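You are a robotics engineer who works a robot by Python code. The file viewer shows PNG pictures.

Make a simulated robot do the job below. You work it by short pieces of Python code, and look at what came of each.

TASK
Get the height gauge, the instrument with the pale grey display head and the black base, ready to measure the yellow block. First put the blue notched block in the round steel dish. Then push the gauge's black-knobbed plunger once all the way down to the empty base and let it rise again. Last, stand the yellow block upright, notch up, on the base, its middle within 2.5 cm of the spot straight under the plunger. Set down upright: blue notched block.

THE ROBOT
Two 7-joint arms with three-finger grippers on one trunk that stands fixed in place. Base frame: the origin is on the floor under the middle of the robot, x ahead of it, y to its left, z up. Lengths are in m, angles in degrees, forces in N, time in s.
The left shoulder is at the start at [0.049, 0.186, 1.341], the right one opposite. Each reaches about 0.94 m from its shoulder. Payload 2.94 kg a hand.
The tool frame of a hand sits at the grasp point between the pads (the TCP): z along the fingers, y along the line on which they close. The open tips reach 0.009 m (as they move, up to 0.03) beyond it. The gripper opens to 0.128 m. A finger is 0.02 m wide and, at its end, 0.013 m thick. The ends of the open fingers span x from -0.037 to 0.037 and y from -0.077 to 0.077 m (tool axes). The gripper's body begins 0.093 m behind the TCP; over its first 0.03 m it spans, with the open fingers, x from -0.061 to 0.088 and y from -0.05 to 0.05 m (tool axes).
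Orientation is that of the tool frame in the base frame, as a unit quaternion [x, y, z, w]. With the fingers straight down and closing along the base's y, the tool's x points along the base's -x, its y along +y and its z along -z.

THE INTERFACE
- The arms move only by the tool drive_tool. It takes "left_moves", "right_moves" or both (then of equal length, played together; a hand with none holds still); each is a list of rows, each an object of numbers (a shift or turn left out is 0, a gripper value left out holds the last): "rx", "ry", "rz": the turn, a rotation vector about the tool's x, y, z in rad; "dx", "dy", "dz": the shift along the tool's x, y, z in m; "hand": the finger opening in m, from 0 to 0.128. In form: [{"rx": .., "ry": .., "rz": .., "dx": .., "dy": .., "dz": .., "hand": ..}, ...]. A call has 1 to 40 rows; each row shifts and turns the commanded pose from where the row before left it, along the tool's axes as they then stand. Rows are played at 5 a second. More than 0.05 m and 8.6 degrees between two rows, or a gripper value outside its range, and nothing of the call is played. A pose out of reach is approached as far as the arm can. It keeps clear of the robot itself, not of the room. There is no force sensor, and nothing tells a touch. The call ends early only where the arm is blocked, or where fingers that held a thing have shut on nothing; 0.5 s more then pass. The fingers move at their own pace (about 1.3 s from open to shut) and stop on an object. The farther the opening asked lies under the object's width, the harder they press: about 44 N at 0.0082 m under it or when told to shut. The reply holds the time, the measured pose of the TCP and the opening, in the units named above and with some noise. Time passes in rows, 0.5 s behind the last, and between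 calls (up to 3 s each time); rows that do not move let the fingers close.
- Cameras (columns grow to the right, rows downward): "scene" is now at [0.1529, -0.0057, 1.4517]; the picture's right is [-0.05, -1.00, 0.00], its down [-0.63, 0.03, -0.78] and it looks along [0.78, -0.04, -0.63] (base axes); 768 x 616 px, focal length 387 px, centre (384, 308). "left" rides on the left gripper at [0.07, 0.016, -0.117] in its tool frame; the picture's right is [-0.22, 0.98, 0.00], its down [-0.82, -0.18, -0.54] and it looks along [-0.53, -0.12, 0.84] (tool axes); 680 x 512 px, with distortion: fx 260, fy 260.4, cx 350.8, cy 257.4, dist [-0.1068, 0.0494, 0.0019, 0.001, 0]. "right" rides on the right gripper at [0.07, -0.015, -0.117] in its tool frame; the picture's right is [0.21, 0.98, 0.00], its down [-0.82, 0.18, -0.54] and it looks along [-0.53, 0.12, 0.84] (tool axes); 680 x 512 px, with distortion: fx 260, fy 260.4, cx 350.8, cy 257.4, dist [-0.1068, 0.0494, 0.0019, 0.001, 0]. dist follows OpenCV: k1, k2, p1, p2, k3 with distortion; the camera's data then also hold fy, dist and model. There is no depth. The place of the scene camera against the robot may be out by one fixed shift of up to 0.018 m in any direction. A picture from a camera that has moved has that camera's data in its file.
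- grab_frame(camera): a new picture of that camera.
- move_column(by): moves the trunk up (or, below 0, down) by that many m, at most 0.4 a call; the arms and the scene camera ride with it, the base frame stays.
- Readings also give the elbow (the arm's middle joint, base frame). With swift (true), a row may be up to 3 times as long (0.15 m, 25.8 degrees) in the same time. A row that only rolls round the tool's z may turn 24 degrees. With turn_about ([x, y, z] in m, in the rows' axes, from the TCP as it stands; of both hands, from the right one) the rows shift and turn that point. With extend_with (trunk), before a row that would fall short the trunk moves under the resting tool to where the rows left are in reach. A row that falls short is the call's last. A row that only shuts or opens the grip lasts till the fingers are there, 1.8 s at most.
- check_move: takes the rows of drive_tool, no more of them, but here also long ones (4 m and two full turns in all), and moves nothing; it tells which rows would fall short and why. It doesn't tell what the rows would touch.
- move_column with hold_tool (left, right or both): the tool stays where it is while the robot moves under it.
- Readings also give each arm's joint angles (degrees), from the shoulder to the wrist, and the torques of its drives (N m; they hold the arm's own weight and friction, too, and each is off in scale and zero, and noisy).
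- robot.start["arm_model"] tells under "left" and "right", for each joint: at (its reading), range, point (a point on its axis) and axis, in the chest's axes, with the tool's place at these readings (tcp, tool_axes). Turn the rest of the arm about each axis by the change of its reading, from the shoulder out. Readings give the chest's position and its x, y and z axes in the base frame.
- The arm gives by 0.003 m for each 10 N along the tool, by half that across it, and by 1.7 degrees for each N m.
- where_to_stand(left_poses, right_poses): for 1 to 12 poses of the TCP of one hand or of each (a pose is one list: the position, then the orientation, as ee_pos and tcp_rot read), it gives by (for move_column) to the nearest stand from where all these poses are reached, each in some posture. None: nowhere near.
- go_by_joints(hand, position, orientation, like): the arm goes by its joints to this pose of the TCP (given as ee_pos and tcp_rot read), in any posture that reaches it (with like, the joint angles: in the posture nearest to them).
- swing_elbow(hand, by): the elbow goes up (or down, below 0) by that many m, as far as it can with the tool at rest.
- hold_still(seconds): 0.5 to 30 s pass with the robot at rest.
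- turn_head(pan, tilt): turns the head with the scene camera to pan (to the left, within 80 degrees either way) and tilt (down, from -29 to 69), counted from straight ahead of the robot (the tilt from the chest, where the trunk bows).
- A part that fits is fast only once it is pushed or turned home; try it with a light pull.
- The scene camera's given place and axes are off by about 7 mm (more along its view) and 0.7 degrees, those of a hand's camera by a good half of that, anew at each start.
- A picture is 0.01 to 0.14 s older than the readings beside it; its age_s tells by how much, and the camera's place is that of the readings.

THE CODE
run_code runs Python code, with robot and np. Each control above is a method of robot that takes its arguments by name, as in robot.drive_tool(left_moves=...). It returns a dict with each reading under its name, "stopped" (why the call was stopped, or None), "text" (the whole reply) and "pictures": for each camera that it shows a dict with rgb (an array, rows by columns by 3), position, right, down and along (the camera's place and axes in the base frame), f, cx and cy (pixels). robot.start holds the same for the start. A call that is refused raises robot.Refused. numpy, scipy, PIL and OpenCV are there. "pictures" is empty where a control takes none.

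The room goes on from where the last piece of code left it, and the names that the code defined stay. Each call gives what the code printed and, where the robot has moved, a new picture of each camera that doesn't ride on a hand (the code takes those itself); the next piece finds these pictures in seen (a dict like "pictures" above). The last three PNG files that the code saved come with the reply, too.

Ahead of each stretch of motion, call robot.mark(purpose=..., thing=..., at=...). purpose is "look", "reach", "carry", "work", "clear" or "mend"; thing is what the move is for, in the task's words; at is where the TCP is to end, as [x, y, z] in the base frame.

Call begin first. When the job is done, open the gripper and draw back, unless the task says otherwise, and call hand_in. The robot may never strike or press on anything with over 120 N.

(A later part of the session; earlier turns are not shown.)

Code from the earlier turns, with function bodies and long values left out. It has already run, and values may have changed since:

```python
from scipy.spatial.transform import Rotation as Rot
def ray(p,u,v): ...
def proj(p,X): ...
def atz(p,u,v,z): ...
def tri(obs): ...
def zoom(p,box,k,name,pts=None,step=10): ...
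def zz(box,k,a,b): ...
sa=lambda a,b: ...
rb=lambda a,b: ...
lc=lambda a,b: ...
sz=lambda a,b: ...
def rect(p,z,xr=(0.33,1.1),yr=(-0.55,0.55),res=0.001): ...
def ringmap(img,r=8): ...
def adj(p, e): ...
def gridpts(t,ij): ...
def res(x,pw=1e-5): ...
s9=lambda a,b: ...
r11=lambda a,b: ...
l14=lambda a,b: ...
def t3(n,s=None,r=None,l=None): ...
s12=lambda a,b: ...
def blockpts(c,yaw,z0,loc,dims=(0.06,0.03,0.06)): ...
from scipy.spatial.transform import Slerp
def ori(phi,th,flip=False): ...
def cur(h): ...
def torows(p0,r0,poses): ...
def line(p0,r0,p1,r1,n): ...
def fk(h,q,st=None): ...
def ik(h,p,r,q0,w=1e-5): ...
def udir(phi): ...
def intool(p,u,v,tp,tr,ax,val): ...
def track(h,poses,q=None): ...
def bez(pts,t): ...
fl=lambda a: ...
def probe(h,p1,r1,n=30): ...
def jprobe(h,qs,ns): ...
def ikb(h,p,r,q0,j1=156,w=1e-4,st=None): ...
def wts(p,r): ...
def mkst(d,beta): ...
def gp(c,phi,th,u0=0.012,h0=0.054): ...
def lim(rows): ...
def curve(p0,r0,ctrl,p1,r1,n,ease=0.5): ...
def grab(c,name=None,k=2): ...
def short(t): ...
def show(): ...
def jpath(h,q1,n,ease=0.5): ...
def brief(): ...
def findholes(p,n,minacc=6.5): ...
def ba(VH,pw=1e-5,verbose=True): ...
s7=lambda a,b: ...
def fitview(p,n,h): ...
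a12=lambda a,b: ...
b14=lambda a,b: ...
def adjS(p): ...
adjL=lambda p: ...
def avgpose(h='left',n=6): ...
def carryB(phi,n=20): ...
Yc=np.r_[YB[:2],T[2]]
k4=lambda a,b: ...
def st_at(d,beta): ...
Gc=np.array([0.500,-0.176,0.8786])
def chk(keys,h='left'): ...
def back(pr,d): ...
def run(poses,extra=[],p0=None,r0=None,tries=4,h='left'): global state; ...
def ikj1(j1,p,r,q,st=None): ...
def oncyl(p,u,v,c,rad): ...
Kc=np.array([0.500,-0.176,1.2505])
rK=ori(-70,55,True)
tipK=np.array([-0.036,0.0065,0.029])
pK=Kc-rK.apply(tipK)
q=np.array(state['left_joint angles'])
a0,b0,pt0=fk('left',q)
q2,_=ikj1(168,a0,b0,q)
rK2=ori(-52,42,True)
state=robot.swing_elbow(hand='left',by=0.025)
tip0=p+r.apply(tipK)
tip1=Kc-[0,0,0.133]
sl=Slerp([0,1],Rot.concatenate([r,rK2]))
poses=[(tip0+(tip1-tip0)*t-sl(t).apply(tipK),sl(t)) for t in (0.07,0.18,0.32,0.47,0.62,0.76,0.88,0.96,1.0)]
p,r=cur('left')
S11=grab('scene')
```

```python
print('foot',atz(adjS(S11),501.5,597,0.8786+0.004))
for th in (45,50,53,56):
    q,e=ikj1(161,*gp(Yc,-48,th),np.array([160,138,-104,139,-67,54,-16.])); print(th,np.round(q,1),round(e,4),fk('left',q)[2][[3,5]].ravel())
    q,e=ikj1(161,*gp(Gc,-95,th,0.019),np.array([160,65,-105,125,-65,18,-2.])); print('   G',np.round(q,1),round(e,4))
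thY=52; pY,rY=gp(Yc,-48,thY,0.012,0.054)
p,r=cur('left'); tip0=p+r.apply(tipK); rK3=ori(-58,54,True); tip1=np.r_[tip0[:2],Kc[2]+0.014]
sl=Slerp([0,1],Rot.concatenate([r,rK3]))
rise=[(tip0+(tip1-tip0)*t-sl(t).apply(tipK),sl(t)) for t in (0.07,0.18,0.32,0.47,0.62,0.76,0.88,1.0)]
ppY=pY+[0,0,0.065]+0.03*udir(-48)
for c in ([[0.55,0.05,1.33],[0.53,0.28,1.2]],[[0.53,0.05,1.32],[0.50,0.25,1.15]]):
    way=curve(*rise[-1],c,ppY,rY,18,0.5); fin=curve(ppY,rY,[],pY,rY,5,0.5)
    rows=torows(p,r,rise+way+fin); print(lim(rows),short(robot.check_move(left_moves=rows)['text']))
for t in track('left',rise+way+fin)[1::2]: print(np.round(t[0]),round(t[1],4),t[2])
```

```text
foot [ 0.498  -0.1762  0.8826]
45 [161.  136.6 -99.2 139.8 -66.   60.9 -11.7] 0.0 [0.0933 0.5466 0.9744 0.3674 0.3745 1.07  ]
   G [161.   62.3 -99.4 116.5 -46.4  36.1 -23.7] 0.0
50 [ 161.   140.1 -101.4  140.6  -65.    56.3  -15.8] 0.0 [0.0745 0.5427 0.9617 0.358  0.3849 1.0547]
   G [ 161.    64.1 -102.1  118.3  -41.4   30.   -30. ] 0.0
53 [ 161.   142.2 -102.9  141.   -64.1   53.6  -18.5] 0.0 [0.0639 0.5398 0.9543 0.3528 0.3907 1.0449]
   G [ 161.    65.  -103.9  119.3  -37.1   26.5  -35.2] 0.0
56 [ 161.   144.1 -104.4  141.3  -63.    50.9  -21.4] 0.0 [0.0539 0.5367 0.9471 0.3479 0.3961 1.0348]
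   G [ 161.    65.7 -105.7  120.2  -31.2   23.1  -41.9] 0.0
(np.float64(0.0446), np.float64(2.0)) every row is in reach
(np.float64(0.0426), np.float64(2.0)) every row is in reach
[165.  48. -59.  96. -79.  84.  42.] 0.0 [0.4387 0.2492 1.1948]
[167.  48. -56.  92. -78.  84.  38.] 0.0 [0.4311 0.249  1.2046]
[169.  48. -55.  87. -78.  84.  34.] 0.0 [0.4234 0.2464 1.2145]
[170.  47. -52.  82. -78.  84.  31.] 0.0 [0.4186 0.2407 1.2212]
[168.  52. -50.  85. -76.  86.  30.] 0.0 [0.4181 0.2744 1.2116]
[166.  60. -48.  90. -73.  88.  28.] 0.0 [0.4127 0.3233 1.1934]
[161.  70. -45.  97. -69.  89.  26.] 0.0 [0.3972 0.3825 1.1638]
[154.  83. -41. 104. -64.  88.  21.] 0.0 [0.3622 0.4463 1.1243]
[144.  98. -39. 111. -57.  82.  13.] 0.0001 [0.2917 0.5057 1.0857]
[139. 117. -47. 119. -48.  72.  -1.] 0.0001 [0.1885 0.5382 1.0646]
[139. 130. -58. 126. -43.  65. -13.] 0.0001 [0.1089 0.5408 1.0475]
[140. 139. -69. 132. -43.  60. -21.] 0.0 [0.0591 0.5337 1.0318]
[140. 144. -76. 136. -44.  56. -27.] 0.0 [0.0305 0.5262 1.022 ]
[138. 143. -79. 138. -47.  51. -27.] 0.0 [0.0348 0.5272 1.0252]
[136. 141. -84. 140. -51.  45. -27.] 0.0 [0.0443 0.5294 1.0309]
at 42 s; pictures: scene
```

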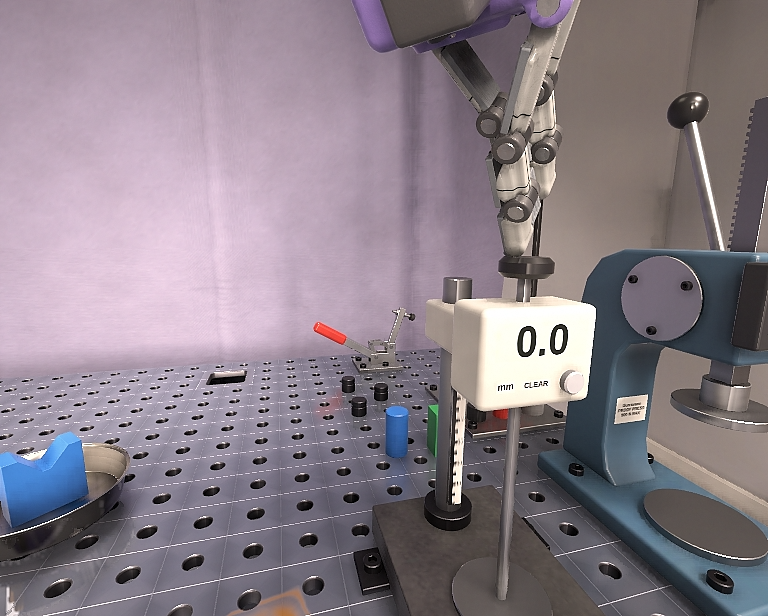

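```python
thY=51; pY,rY=gp(Yc,-48,thY,0.012,0.054); ppY=pY+[0,0,0.07]+0.03*udir(-48)
robot.mark(purpose='work',thing='black-knobbed plunger',at=fl(rise[-1][0]))
ok=run(rise,tries=1); brief()
S12=grab('scene','a.png',1)
if ok:
    way=curve(*cur('left'),[[0.54,0.05,1.31],[0.52,0.26,1.16]],ppY,rY,18,0.5)
    way=[(a_,b_,min(0.07,0.012*max(0,i-1)) if i>2 else None) for i,(a_,b_) in enumerate(way)]
    robot.mark(purpose='reach',thing='yellow block',at=fl(pY))
    ok=run(way,tries=1); brief()
    L12=grab('left','b.png')
```

```text
clock 44.2
left_ee_pos [0.5047, -0.1674, 1.3109]
left_tcp_rot [0.78, -0.431, 0.396, 0.221]
left_grip_width 0.0
left_joint angles [164.1, 41.5, -39.8, 82.1, -86.7, 92.8, 32.0]
left_joint torques [19.12, 4.49, 6.45, -3.5, -0.83, -1.32, 0.0]
left_elbow [0.4436, 0.2114, 1.1935]
right_ee_pos [0.394, -0.6629, 1.2417]
chest position [0.108, -0.0001, 0.9633]
stopped None
0 stopped in row 12 (left hand): the arm was blocked (arm near the robot's body); the commanded pose is now the measured one [0.5109, 0.1413, 1.1987] [161.3, 98.7, -59.4, 110.0, -55.0, 79.4, 10.8]
clock 46.9
left_ee_pos [0.5109, 0.1413, 1.1987]
left_tcp_rot [0.804, -0.396, 0.397, 0.198]
left_grip_width 0.0695
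left_joint angles [161.3, 98.7, -59.4, 110.0, -55.0, 79.4, 10.8]
left_joint torques [10.41, -5.17, 7.41, -5.51, -0.27, -1.34, -0.07]
left_elbow [0.2811, 0.4999, 1.1073]
right_ee_pos [0.3944, -0.6629, 1.2413]
chest position [0.1066, -0.0001, 0.9637]
stopped stopped in row 12 (left hand): the arm was blocked (arm near the robot's body); the commanded pose is now the measured one
at 47 s; pictures: scene, a.png, b.png
```

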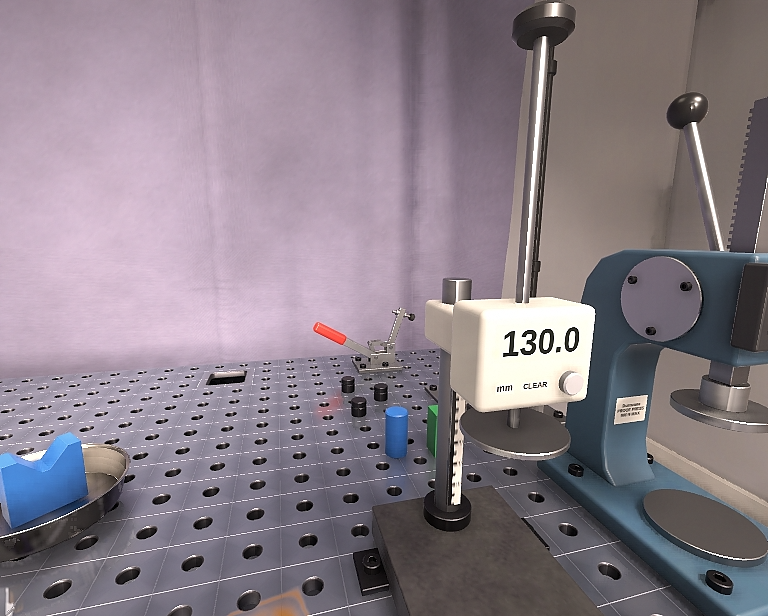

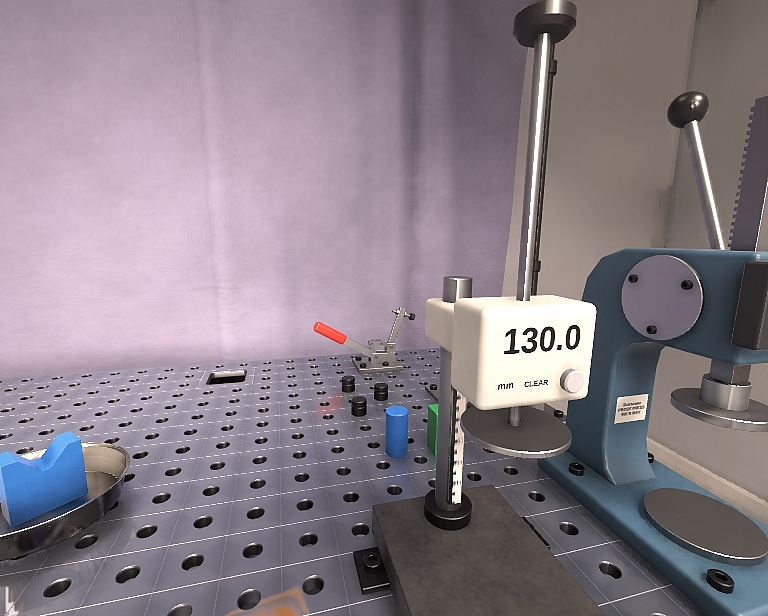

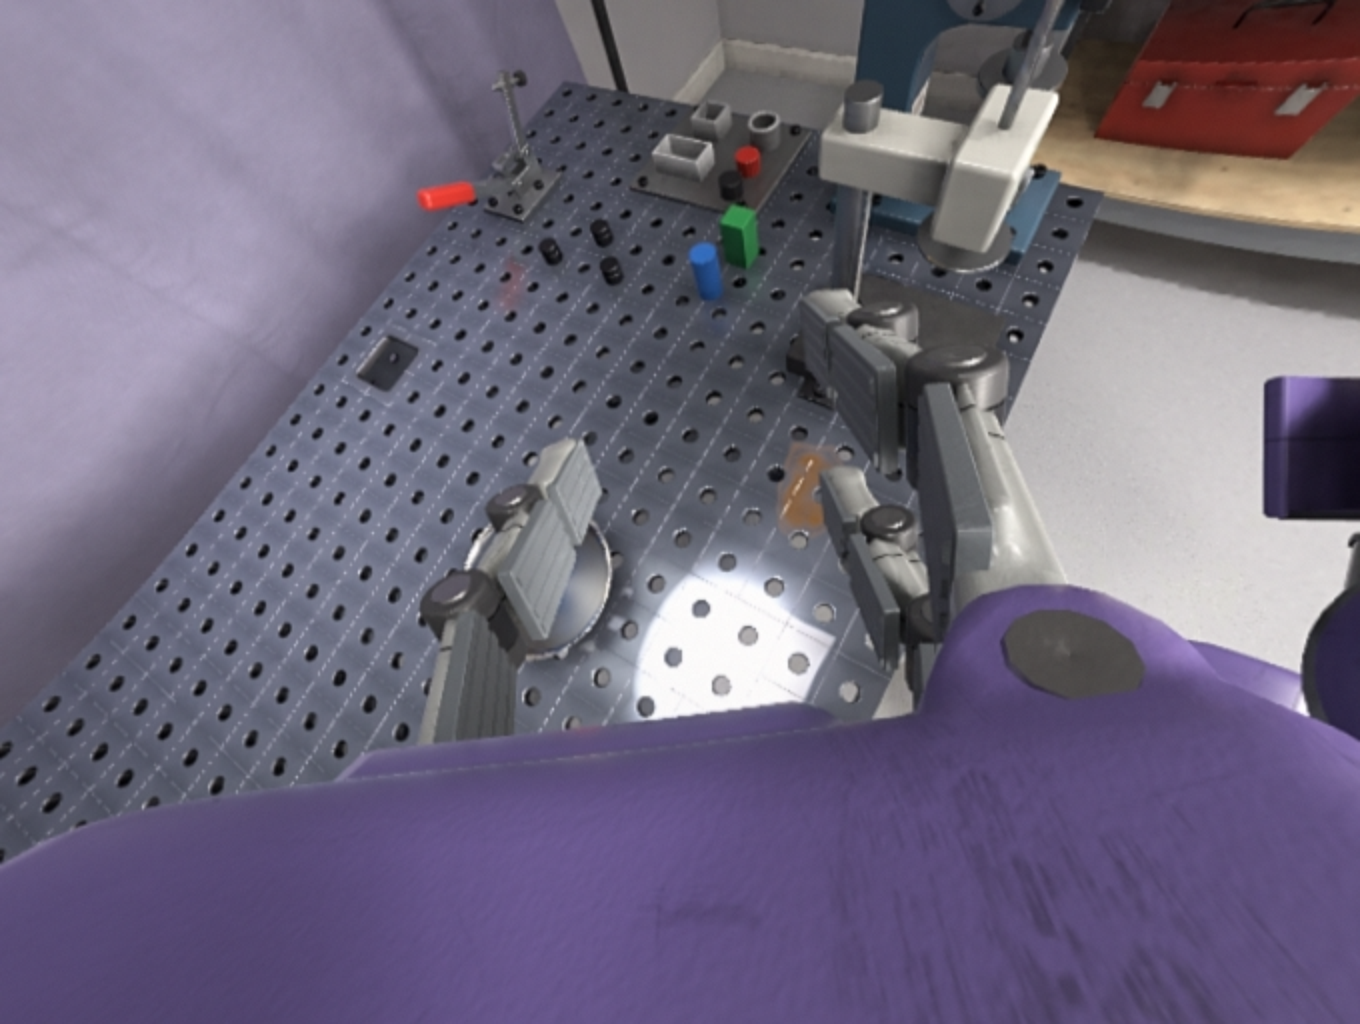

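```python
def unjam(j=168.5):
    global state
    q=np.array(state['left_joint angles']); a0,b0,pt0=fk('left',q)
    q2,e=ikj1(j,a0,b0,q); dz=fk('left',q2)[2][3][2]-pt0[3][2]; print('want',np.round(q2),round(dz,4))
    try:
        state=robot.swing_elbow(hand='left',by=float(np.sign(dz)*max(abs(dz)+0.003,0.015))); print('swung',state['left_joint angles'],state['stopped']); return True
    except robot.Refused as ex: print('refused',ex); return False
way=[(a_,b_,0.07) for a_,b_ in curve(*cur('left'),[[0.50,0.24,1.10]],ppY,rY,8,0.4)]
print(short(robot.check_move(left_moves=torows(*cur('left'),way))['text']),[np.round(t[0][:2],1) for t in track('left',way)])
unjam()
ok=run(way,tries=1); brief(); L12=grab('left','b.png')
```

```text
every row is in reach [array([159.7, 102.9]), array([157.9, 108.4]), array([156.3, 114.7]), array([155.2, 121.2]), array([154.4, 127.5]), array([153.8, 133.2]), array([153.4, 137.8]), array([153. , 141.3])]
want [168.  99. -68. 110. -54.  78.  10.] 0.0051
swung [161.3, 98.7, -59.4, 110.0, -55.0, 79.4, 10.9] None
0 stopped in row 1 (left hand): the arm was blocked (arm near the robot's body); the commanded pose is now the measured one [0.511, 0.1412, 1.199] [161.2, 98.7, -59.4, 110.0, -55.0, 79.4, 10.9]
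clock 48.2
left_ee_pos [0.511, 0.1412, 1.199]
left_tcp_rot [0.804, -0.396, 0.397, 0.197]
left_grip_width 0.0695
left_joint angles [161.2, 98.7, -59.4, 110.0, -55.0, 79.4, 10.9]
left_joint torques [10.73, -4.17, 7.01, -5.31, -0.24, -1.4, 0.05]
left_elbow [0.2827, 0.5018, 1.1074]
right_ee_pos [0.3944, -0.6628, 1.2414]
chest position [0.1066, -0.0001, 0.9637]
stopped stopped in row 1 (left hand): the arm was blocked (arm near the robot's body); the commanded pose is now the measured one
at 48 s; pictures: scene, b.png
```

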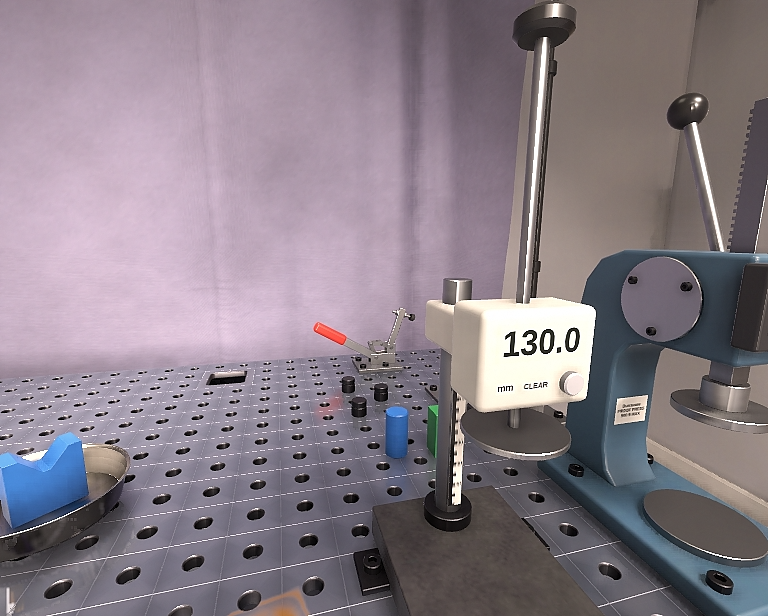

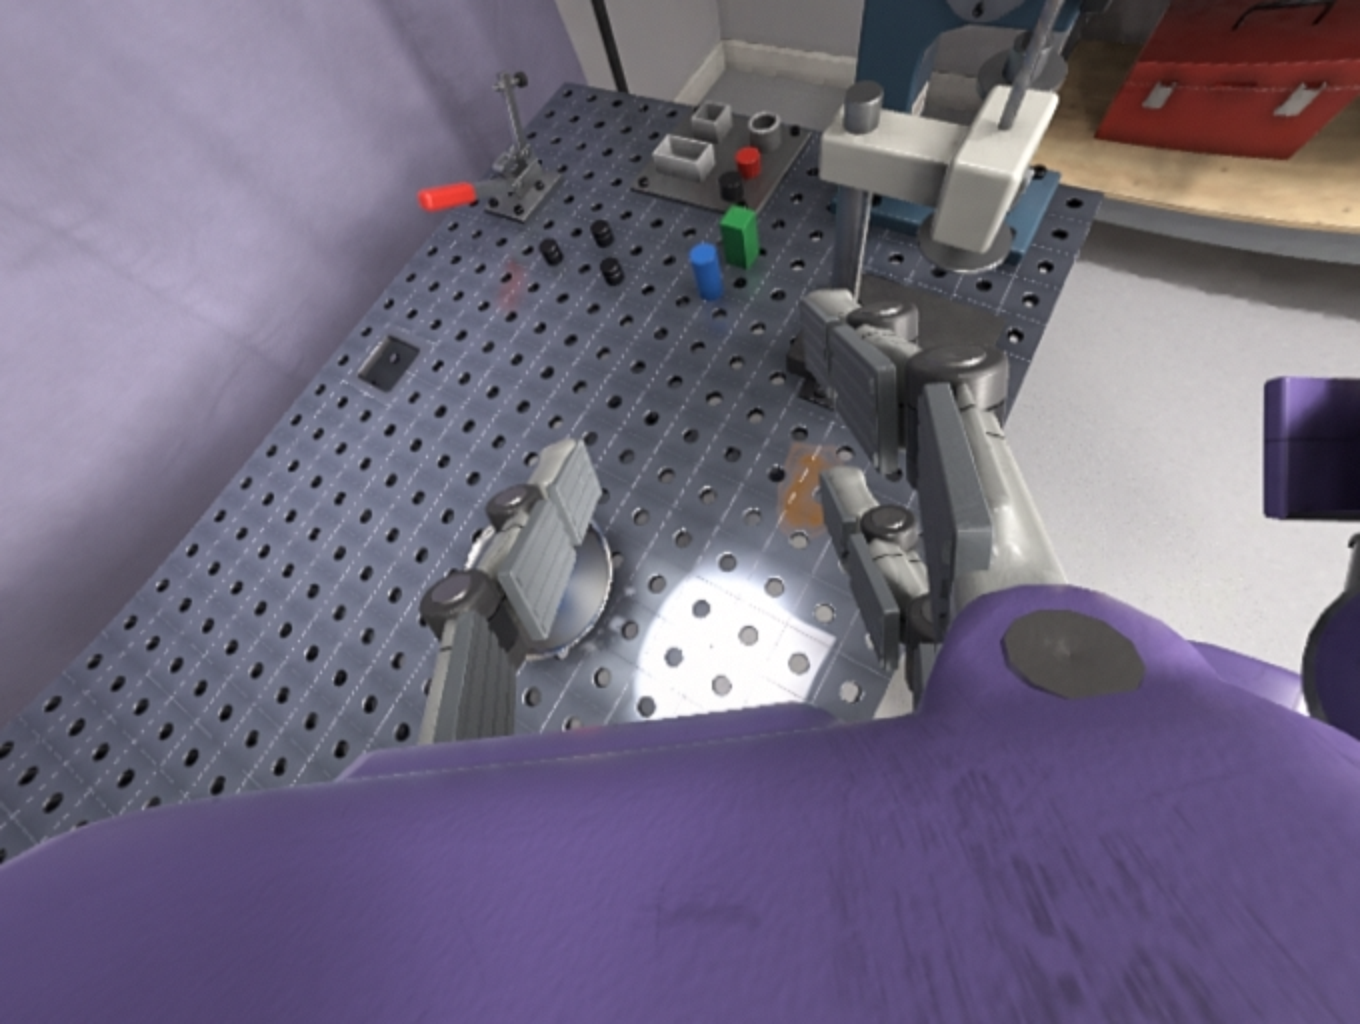

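```python
p,r=cur('left'); rows=torows(p,r,way); print(rows[0])
for f_ in (0.1,0.2,0.25,0.33,0.5,0.75,1,1.5,2):
    row={k:(v*f_ if k!='hand' else v) for k,v in rows[0].items()}
    print(f_,short(robot.check_move(left_moves=[row]*min(40,int(8/f_)))['text']))
half=[{k:(v*.5 if k!='hand' else v) for k,v in rw.items()} for rw in rows for _ in (0,1)]
print(short(robot.check_move(left_moves=half)['text']))
print(state['text'])
```

```text
{'dx': -0.023652815369342623, 'dy': -0.008737082554401098, 'dz': -0.000933534489064085, 'rx': 0.004378483458128378, 'ry': -0.0018856945560323062, 'rz': -0.005037541862275453, 'hand': 0.07}
0.1 every row is in reach
0.2 every row is in reach
0.25 every row is in reach
0.33 every row is in reach
0.5 every row is in reach
0.75 every row is in reach
1 every row is in reach
1.5 every row is in reach
2 every row is in reach
every row is in reach
clock: 48.2
left_ee_pos: [0.511, 0.1412, 1.199]
left_tcp_rot: [0.804, -0.396, 0.397, 0.197]
left_grip_width: 0.0695
left_joint angles: [161.2, 98.7, -59.4, 110.0, -55.0, 79.4, 10.9]
left_joint torques: [10.73, -4.17, 7.01, -5.31, -0.24, -1.4, 0.05]
left_elbow: [0.2827, 0.5018, 1.1074]
right_ee_pos: [0.3944, -0.6628, 1.2414]
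right_tcp_rot: [0.463, 0.74, 0.243, 0.423]
right_grip_width: 0.128
right_joint angles: [160.6, 119.9, -35.8, 69.4, -98.1, 114.3, -133.1]
right_joint torques: [-1.25, -11.8, 2.38, 3.09, 0.4, -1.44, 0.05]
right_elbow: [0.1577, -0.5451, 1.0486]
left joints allow a turn about the tool's z of: [10.0, -160.0]
trunk travel left (down, up): [-0.167, 0.38]
chest position: [0.1066, -0.0001, 0.9637]
chest axes: [[0.7485, 0.0, -0.6632], [0.0, 1.0, 0.0], [0.6632, 0.0, 0.7485]]
head pan, tilt: [-15.0, 10.0]
stopped in row 1 (left hand): the arm was blocked (arm near the robot's body); the commanded pose is now the measured one
at 48 s; pictures: scene
```

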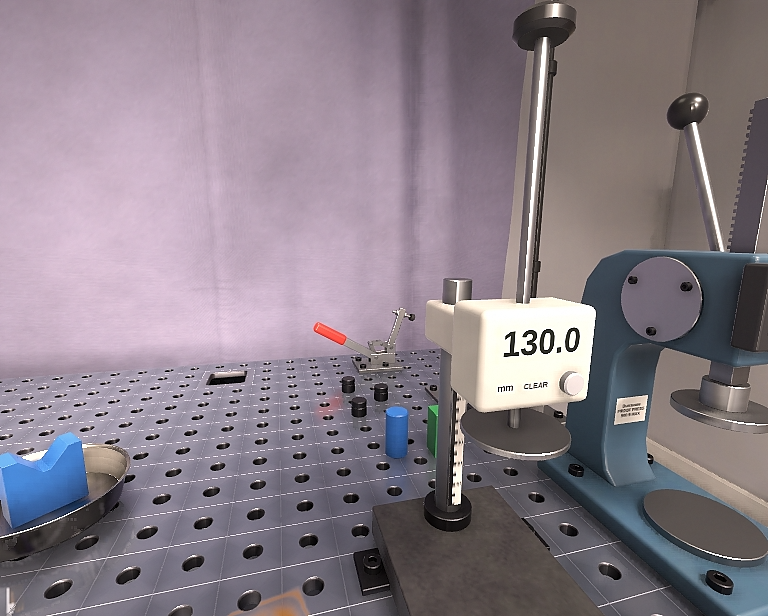

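```python
way=[(a_,b_,None) for a_,b_ in curve(*cur('left'),[[0.485,0.25,1.15]],ppY,rY,14,0.9)]
print(short(robot.check_move(left_moves=torows(*cur('left'),way))['text']),[np.round(t[0][:2],1).tolist() for t in track('left',way)])
ok=run(way,tries=1); brief(); L12=grab('left','b.png')
```

```text
every row is in reach [[161.1, 99.6], [160.6, 101.6], [159.8, 104.5], [158.9, 108.3], [158.0, 112.8], [157.1, 117.5], [156.4, 122.3], [155.8, 126.8], [155.3, 130.8], [154.8, 134.3], [154.3, 137.1], [153.9, 139.2], [153.6, 140.6], [153.4, 141.3]]
0 stopped in row 3 (left hand): the arm was blocked (arm near the robot's body); the commanded pose is now the measured one [0.5107, 0.1447, 1.1964] [160.6, 99.5, -58.9, 110.3, -54.6, 79.5, 10.3]
clock 49.1
left_ee_pos [0.5107, 0.1447, 1.1964]
left_tcp_rot [0.804, -0.396, 0.397, 0.197]
left_grip_width 0.0695
left_joint angles [160.6, 99.5, -58.9, 110.3, -54.6, 79.5, 10.3]
left_joint torques [10.86, -4.66, 7.11, -5.78, -0.3, -1.42, 0.03]
left_elbow [0.2797, 0.5058, 1.1035]
right_ee_pos [0.3944, -0.6629, 1.2413]
chest position [0.1066, -0.0001, 0.9637]
stopped stopped in row 3 (left hand): the arm was blocked (arm near the robot's body); the commanded pose is now the measured one
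at 49 s; pictures: scene, b.png
```

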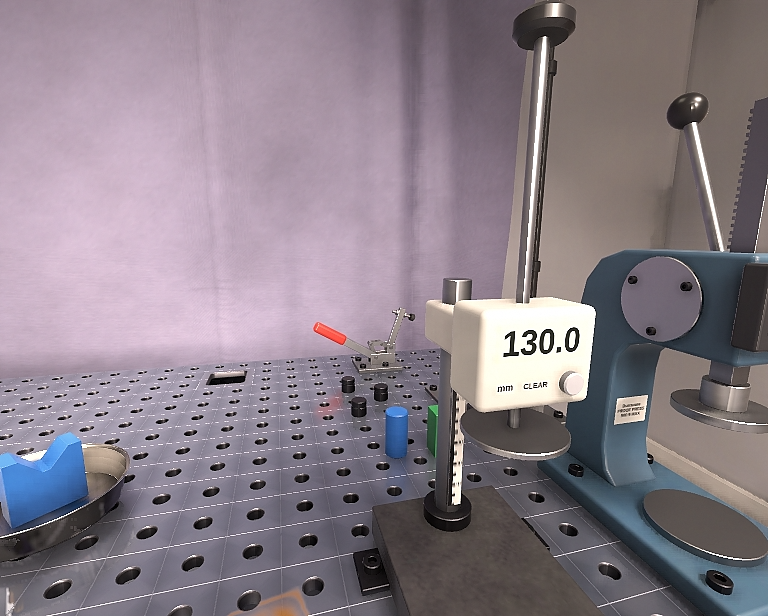

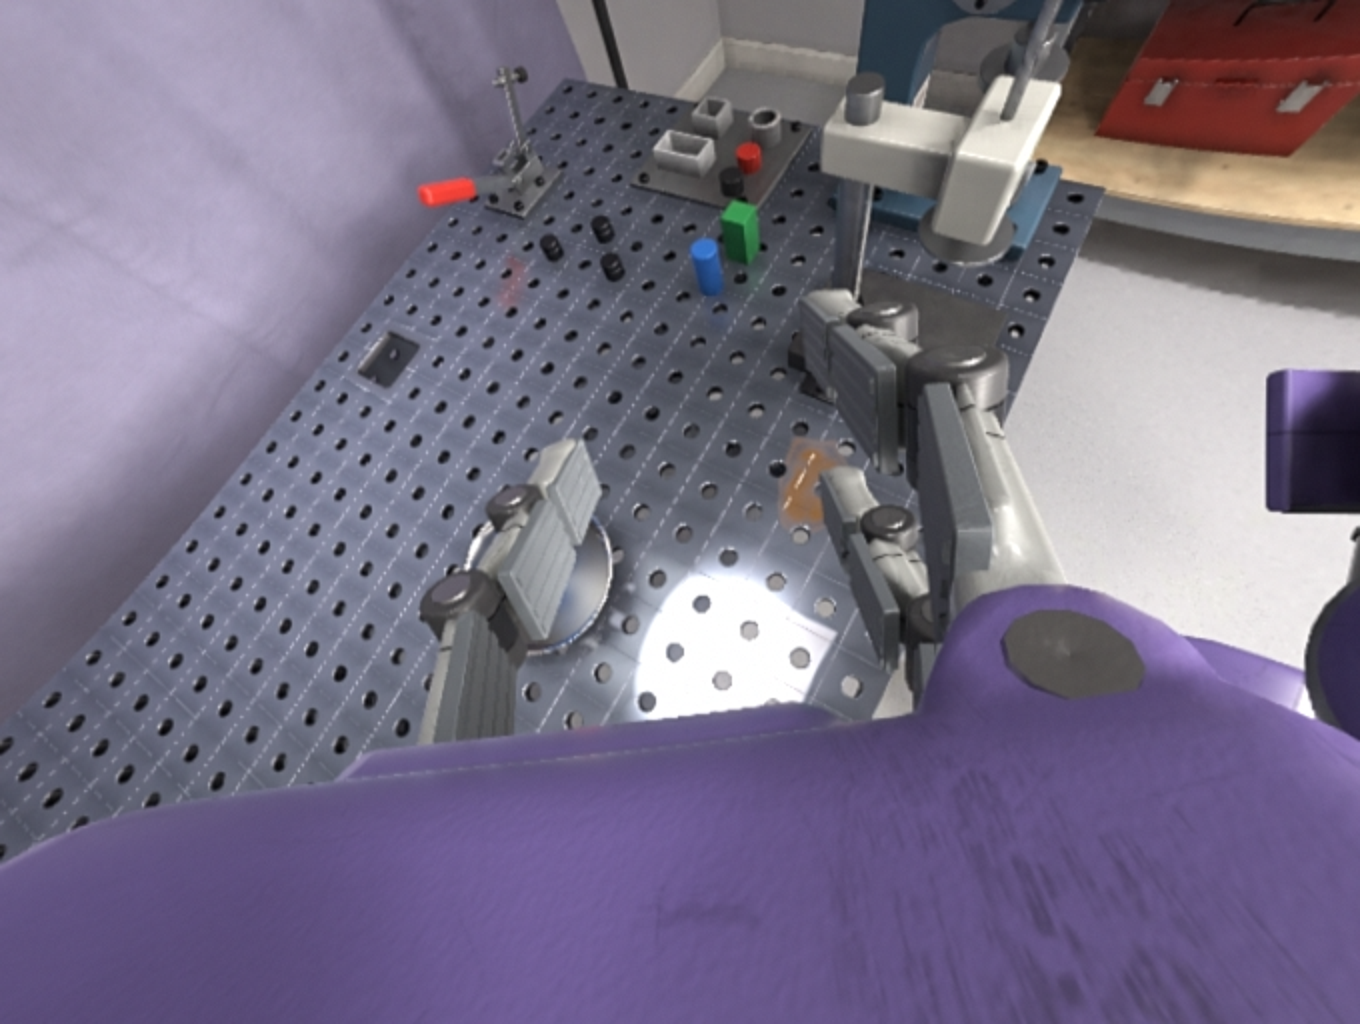

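```python
p,r=cur('left'); print(ppY)
for x in (0.43,0.46,0.49):
  for y in (0.24,0.28,0.32):
    o=[]
    for z in (1.18,1.14,1.10,1.06):
        P1=np.array([x,y,z]); n=int(np.ceil(np.linalg.norm(P1-p)/0.04))
        tr=track('left',line(p,r,P1,rY,n)); J=[t[0][0]-0.5*(i+1) for i,t in enumerate(tr)]
        o.append((z,round(float(min(J)),1),round(float(J[-1]),1),int(tr[-1][0][1]),int(tr[-1][0][3])))
    print(x,y,o)
```

```text
[0.4599 0.2717 0.9717]
0.43 0.24 [(1.18, 160.8, 161.8, 115, 114), (1.14, 159.5, 159.8, 122, 121), (1.1, 158.1, 158.4, 127, 127), (1.06, 156.3, 156.4, 133, 132)]
0.43 0.28 [(1.18, 160.6, 161.4, 119, 110), (1.14, 158.9, 159.1, 125, 117), (1.1, 157.7, 157.9, 131, 122), (1.06, 156.1, 156.2, 136, 128)]
0.43 0.32 [(1.18, 160.2, 160.4, 121, 106), (1.14, 158.3, 158.3, 127, 112), (1.1, 157.3, 157.4, 133, 117), (1.06, 156.4, 156.6, 138, 122)]
0.46 0.24 [(1.18, 160.4, 160.4, 113, 112), (1.14, 157.6, 157.6, 119, 118), (1.1, 155.9, 155.9, 124, 124), (1.06, 153.6, 153.6, 129, 129)]
0.46 0.28 [(1.18, 159.4, 159.4, 116, 108), (1.14, 157.5, 157.5, 122, 114), (1.1, 155.4, 155.4, 128, 120), (1.06, 154.3, 154.3, 133, 125)]
0.46 0.32 [(1.18, 158.5, 158.5, 119, 103), (1.14, 156.8, 156.8, 125, 109), (1.1, 155.0, 155.0, 130, 115), (1.06, 154.0, 154.0, 135, 120)]
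0.49 0.24 [(1.18, 158.6, 158.6, 111, 109), (1.14, 156.2, 156.2, 116, 115), (1.1, 153.5, 153.5, 121, 121), (1.06, 151.0, 151.0, 126, 126)]
0.49 0.28 [(1.18, 157.6, 157.6, 114, 105), (1.14, 155.4, 155.4, 120, 111), (1.1, 153.1, 153.1, 125, 117), (1.06, 151.7, 151.7, 129, 122)]
0.49 0.32 [(1.18, 156.8, 156.8, 116, 100), (1.14, 154.8, 154.8, 122, 107), (1.1, 152.7, 152.7, 127, 112), (1.06, 151.5, 151.5, 131, 117)]
at 49 s; pictures: none, as the robot has not moved
```

```python
p,r=cur('left')
way=curve(p,r,[[0.465,0.185,1.19]],np.array([0.425,0.25,1.12]),ori(-40,51,True),4,0.0)
print([np.round(t[0][:2],1).tolist() for t in track('left',way)],lim(torows(p,r,way)),short(robot.check_move(left_moves=torows(p,r,way))['text']))
ok=run(way,tries=1); brief()
if ok:
    way=curve(*cur('left'),[],ppY,rY,6,0.4); print([np.round(t[0][:2],1).tolist() for t in track('left',way)])
    ok=run(way,tries=1); brief()
L12=grab('left','b.png')
```

```text
[[161.6, 105.1], [162.0, 111.6], [162.3, 118.7], [162.7, 126.0]] (np.float64(0.0397), np.float64(3.15)) every row is in reach
0 stopped in row 3 (left hand): the arm was blocked (arm near the robot's body); the commanded pose is now the measured one [0.4938, 0.1627, 1.1877] [159.7, 103.5, -56.9, 113.6, -54.1, 80.2, 12.0]
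clock 50.0
left_ee_pos [0.4938, 0.1627, 1.1877]
left_tcp_rot [0.811, -0.381, 0.401, 0.189]
left_grip_width 0.0695
left_joint angles [159.7, 103.5, -56.9, 113.6, -54.1, 80.2, 12.0]
left_joint torques [9.52, -5.22, 6.46, -5.69, -0.26, -1.34, -0.03]
left_elbow [0.2559, 0.514, 1.0889]
right_ee_pos [0.3947, -0.6631, 1.2412]
chest position [0.1066, -0.0, 0.9636]
stopped stopped in row 3 (left hand): the arm was blocked (arm near the robot's body); the commanded pose is now the measured one
at 50 s; pictures: scene, b.png
```

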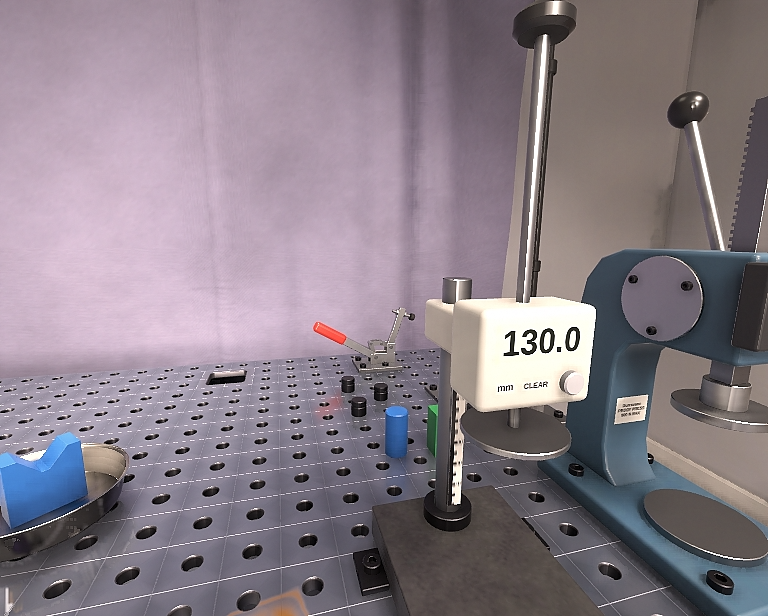

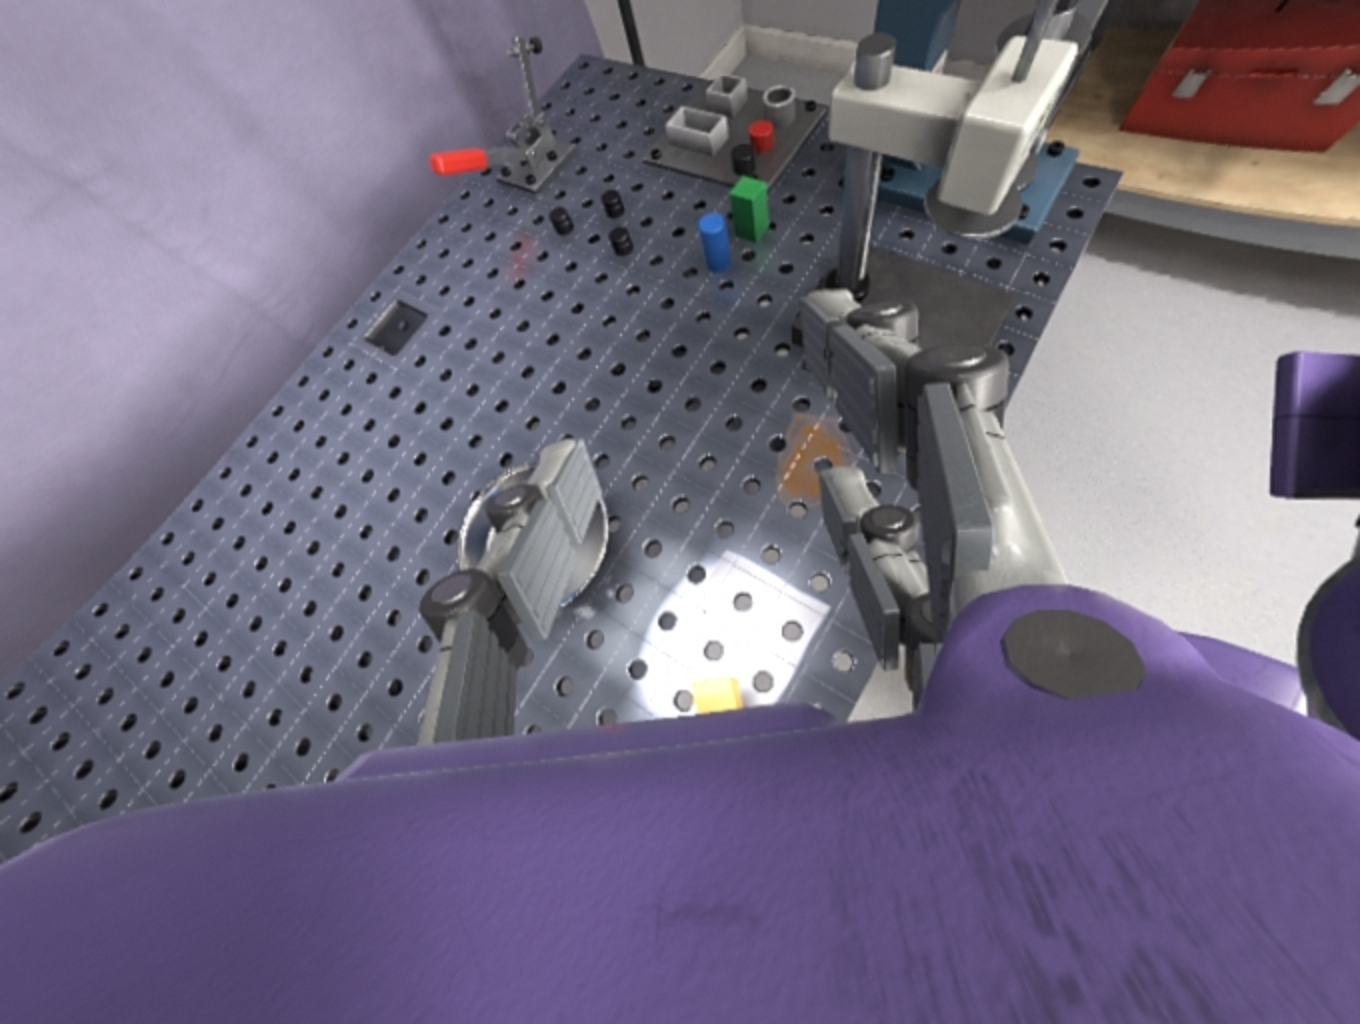

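```python
p,r=cur('left')
way=curve(p,r,[[0.455,0.215,1.17],[0.44,0.275,1.08]],ppY,rY,8,0.0)
print([np.round(t[0][:3],1).tolist() for t in track('left',way)],lim(torows(p,r,way)),short(robot.check_move(left_moves=torows(p,r,way))['text']))
ok=run(way[:1],tries=1); brief()
if ok:
    ok=run(way[1:],tries=1); brief()
L12=grab('left','b.png')
```

```text
[[159.4, 109.2, -57.1], [158.8, 115.3, -58.7], [158.3, 121.3, -61.4], [157.9, 126.9, -65.0], [157.5, 131.8, -69.2], [156.9, 135.8, -73.8], [156.0, 139.0, -78.6], [154.7, 141.2, -83.6]] (np.float64(0.033), np.float64(0.36)) every row is in reach
0 stopped in row 1 (left hand): the arm was blocked (arm near the robot's body); the commanded pose is now the measured one [0.4931, 0.1644, 1.1877] [159.7, 103.6, -56.8, 113.5, -54.0, 80.2, 11.8]
clock 50.6
left_ee_pos [0.4931, 0.1644, 1.1877]
left_tcp_rot [0.811, -0.381, 0.401, 0.189]
left_grip_width 0.0695
left_joint angles [159.7, 103.6, -56.8, 113.5, -54.0, 80.2, 11.8]
left_joint torques [9.23, -4.51, 6.68, -5.68, -0.2, -1.47, 0.02]
left_elbow [0.2585, 0.5158, 1.0921]
right_ee_pos [0.394, -0.6629, 1.2414]
chest position [0.1065, -0.0, 0.9637]
stopped stopped in row 1 (left hand): the arm was blocked (arm near the robot's body); the commanded pose is now the measured one
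at 51 s; pictures: scene, b.png
```

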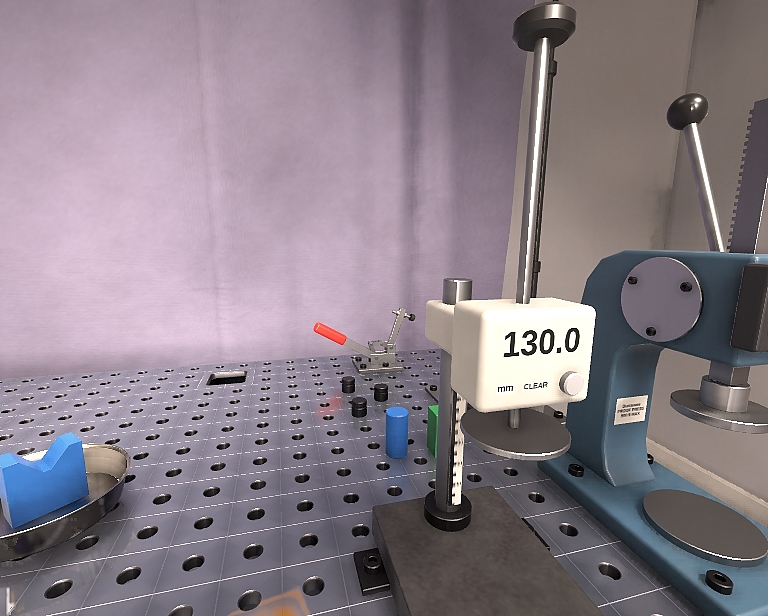

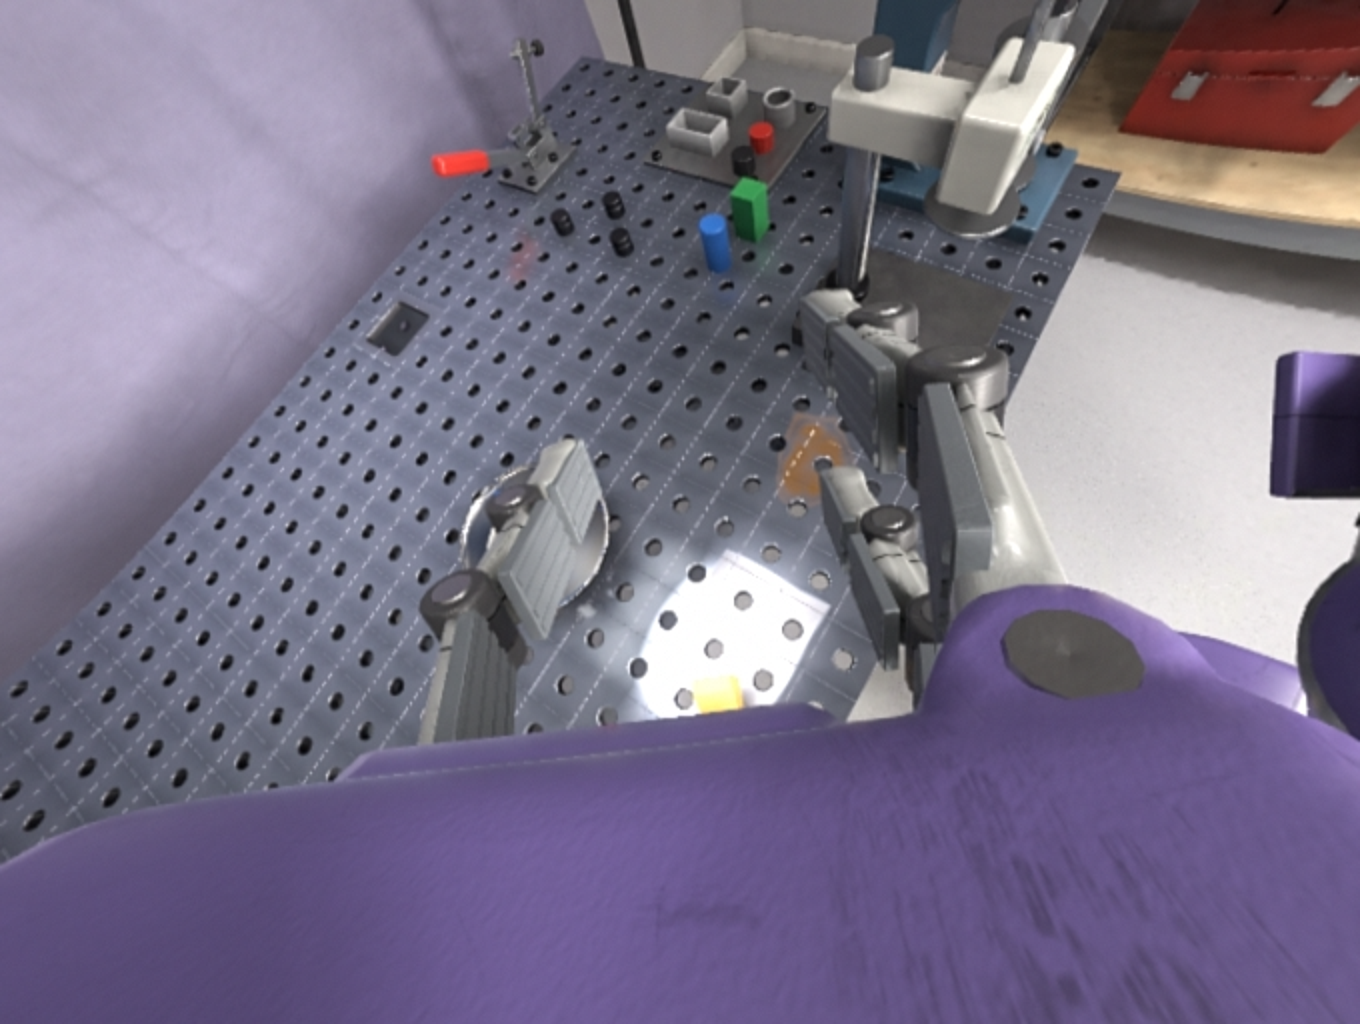

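```python
p,r=cur('left')
way=curve(p,r,[[0.50,0.19,1.05]],ppY,rY,6,0.0)
print([np.round(t[0][:4],1).tolist() for t in track('left',way)],lim(torows(p,r,way)),short(robot.check_move(left_moves=torows(p,r,way))['text']))
ok=False
for j in (165,162,160):
    qq,e=ikj1(j,ppY,rY,np.array([160,138,-95,135,-60,60,-16.]))
    try:
        state=robot.go_by_joints(hand='left',position=fl(ppY),orientation=fl(rY.as_quat()),like=fl(qq)); ok=True; print('by joints',j); break
    except robot.Refused as ex: print(j,ex)
if not ok: ok=run(way,tries=1)
brief(); L12=grab('left','b.png')
```

```text
[[156.7, 109.7, -59.4, 119.3], [154.5, 115.8, -62.8, 124.5], [152.9, 122.1, -67.0, 128.9], [152.0, 128.5, -71.8, 132.3], [151.7, 135.0, -77.0, 134.6], [152.0, 141.3, -82.0, 135.6]] (np.float64(0.0415), np.float64(0.48)) every row is in reach
165 it found no way there; nothing moved
162 it found no way there; nothing moved
160 it found no way there; nothing moved
0 stopped in row 1 (left hand): the arm was blocked (arm near the robot's body); the commanded pose is now the measured one [0.4933, 0.1642, 1.1876] [159.7, 103.6, -56.8, 113.5, -54.0, 80.2, 11.8]
clock 51.1
left_ee_pos [0.4933, 0.1642, 1.1876]
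left_tcp_rot [0.811, -0.381, 0.401, 0.189]
left_grip_width 0.0695
left_joint angles [159.7, 103.6, -56.8, 113.5, -54.0, 80.2, 11.8]
left_joint torques [9.16, -4.72, 6.4, -5.6, -0.26, -1.43, 0.02]
left_elbow [0.2585, 0.5158, 1.0921]
right_ee_pos [0.3944, -0.663, 1.2412]
chest position [0.1067, -0.0001, 0.9637]
stopped stopped in row 1 (left hand): the arm was blocked (arm near the robot's body); the commanded pose is now the measured one
at 51 s; pictures: scene, b.png
```

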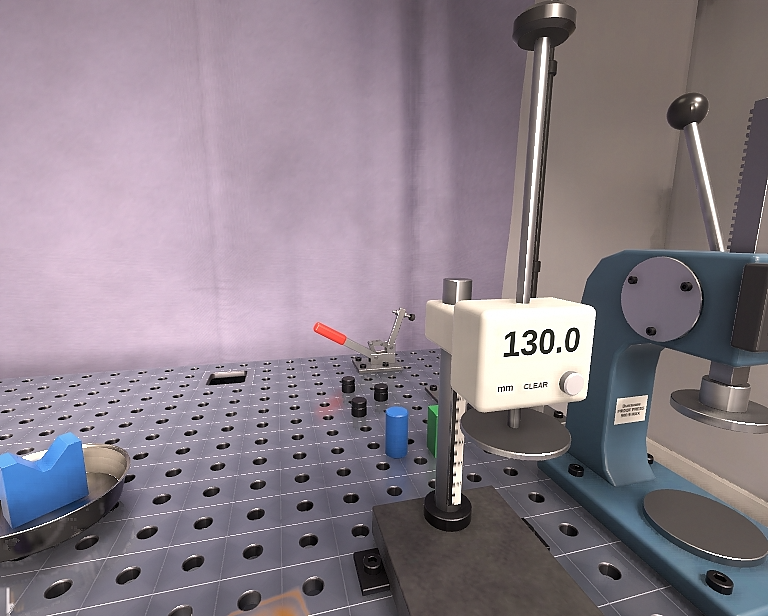

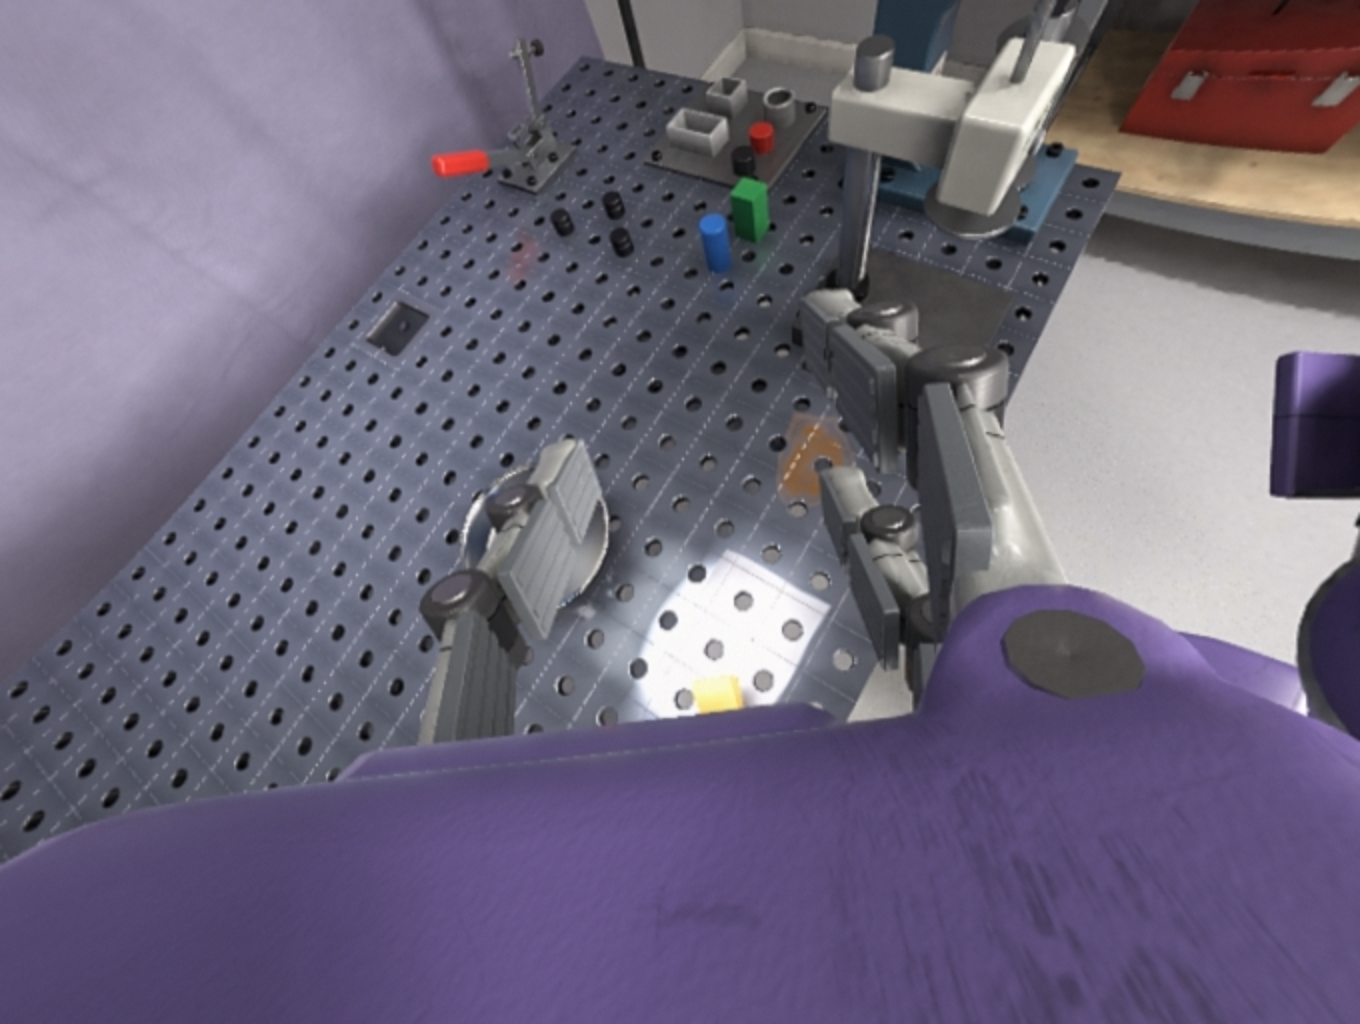

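```python
q=np.array(state['left_joint angles']); p,r=cur('left'); print(fk('left',q)[2][5])
for d13,d2,d4 in ((16,17,0),(16,17,6),(14,17,10),(18,17,12)):
    q1=q+[d13/2,d2,d13/2,d4,0,0,0]; w=fk('left',q1)[2][5]
    for phi,th in ((-48,51),(-35,51),(-35,42)):
        r1=ori(phi,th,True); P1=w+0.238*r1.apply([0,0,1])
        way=line(p,r,P1,r1,4); tr=track('left',way)
        print((d13,d2,d4),(phi,th),w,P1,lim(torows(p,r,way)),[round(float(t[0][0]),1) for t in tr],np.round(tr[-1][0]),'then',round(float(track('left',line(P1,r1,ppY,rY,6),tr[-1][0])[-1][0][0]-tr[-1][0][0]),1))
```

```text
[0.3725 0.3094 1.3325]
(16, 17, 0) (-48, 51) [0.229  0.4133 1.3426] [0.3528 0.2758 1.1928] (np.float64(0.0449), np.float64(0.72)) [161.5, 163.5, 165.7, 167.7] [168. 121. -49. 114. -40. 100.  10.] then -7.1
(16, 17, 0) (-35, 51) [0.229  0.4133 1.3426] [0.3805 0.3072 1.1928] (np.float64(0.0455), np.float64(3.86)) [161.5, 163.4, 165.2, 166.7] [167. 121. -48. 113. -50. 102.  17.] then -3.8
(16, 17, 0) (-35, 42) [0.229  0.4133 1.3426] [0.3594 0.3219 1.1657] (np.float64(0.052), np.float64(4.67)) [161.7, 163.5, 165.2, 166.4] [166. 121. -48. 113. -47. 110.  17.] then -2.2
(16, 17, 6) (-48, 51) [0.226  0.3815 1.3273] [0.3497 0.2441 1.1776] (np.float64(0.0412), np.float64(0.72)) [161.4, 163.4, 165.6, 167.8] [168. 121. -49. 120. -40.  95.  14.] then -7.5
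(16, 17, 6) (-35, 51) [0.226  0.3815 1.3273] [0.3775 0.2755 1.1776] (np.float64(0.0402), np.float64(3.86)) [161.5, 163.3, 165.1, 166.8] [167. 121. -48. 119. -49.  98.  21.] then -4.1
(16, 17, 6) (-35, 42) [0.226  0.3815 1.3273] [0.3564 0.2902 1.1505] (np.float64(0.0474), np.float64(4.67)) [161.6, 163.5, 165.2, 166.6] [167. 121. -48. 119. -46. 106.  22.] then -2.7
(14, 17, 10) (-48, 51) [0.2343 0.3606 1.3131] [0.3581 0.2232 1.1633] (np.float64(0.0374), np.float64(0.72)) [161.1, 162.8, 164.8, 166.9] [167. 121. -50. 124. -41.  91.  16.] then -7.4
(14, 17, 10) (-35, 51) [0.2343 0.3606 1.3131] [0.3858 0.2545 1.1633] (np.float64(0.0356), np.float64(3.86)) [161.2, 162.8, 164.4, 165.9] [166. 121. -49. 123. -50.  94.  23.] then -4.0
(14, 17, 10) (-35, 42) [0.2343 0.3606 1.3131] [0.3648 0.2693 1.1362] (np.float64(0.0434), np.float64(4.67)) [161.3, 162.9, 164.4, 165.8] [166. 121. -49. 123. -46. 102.  24.] then -2.7
(18, 17, 12) (-48, 51) [0.2116 0.3525 1.3108] [0.3354 0.215  1.161 ] (np.float64(0.042), np.float64(0.72)) [161.5, 163.6, 166.1, 168.7] [169. 121. -48. 125. -38.  92.  19.] then -8.0
(18, 17, 12) (-35, 51) [0.2116 0.3525 1.3108] [0.3631 0.2464 1.161 ] (np.float64(0.0391), np.float64(3.86)) [161.5, 163.5, 165.6, 167.6] [168. 121. -47. 125. -48.  95.  27.] then -4.5
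(18, 17, 12) (-35, 42) [0.2116 0.3525 1.3108] [0.342  0.2611 1.134 ] (np.float64(0.0469), np.float64(4.67)) [161.7, 163.7, 165.7, 167.4] [167. 121. -47. 125. -43. 103.  27.] then -3.2
at 51 s; pictures: none, as the robot has not moved
```

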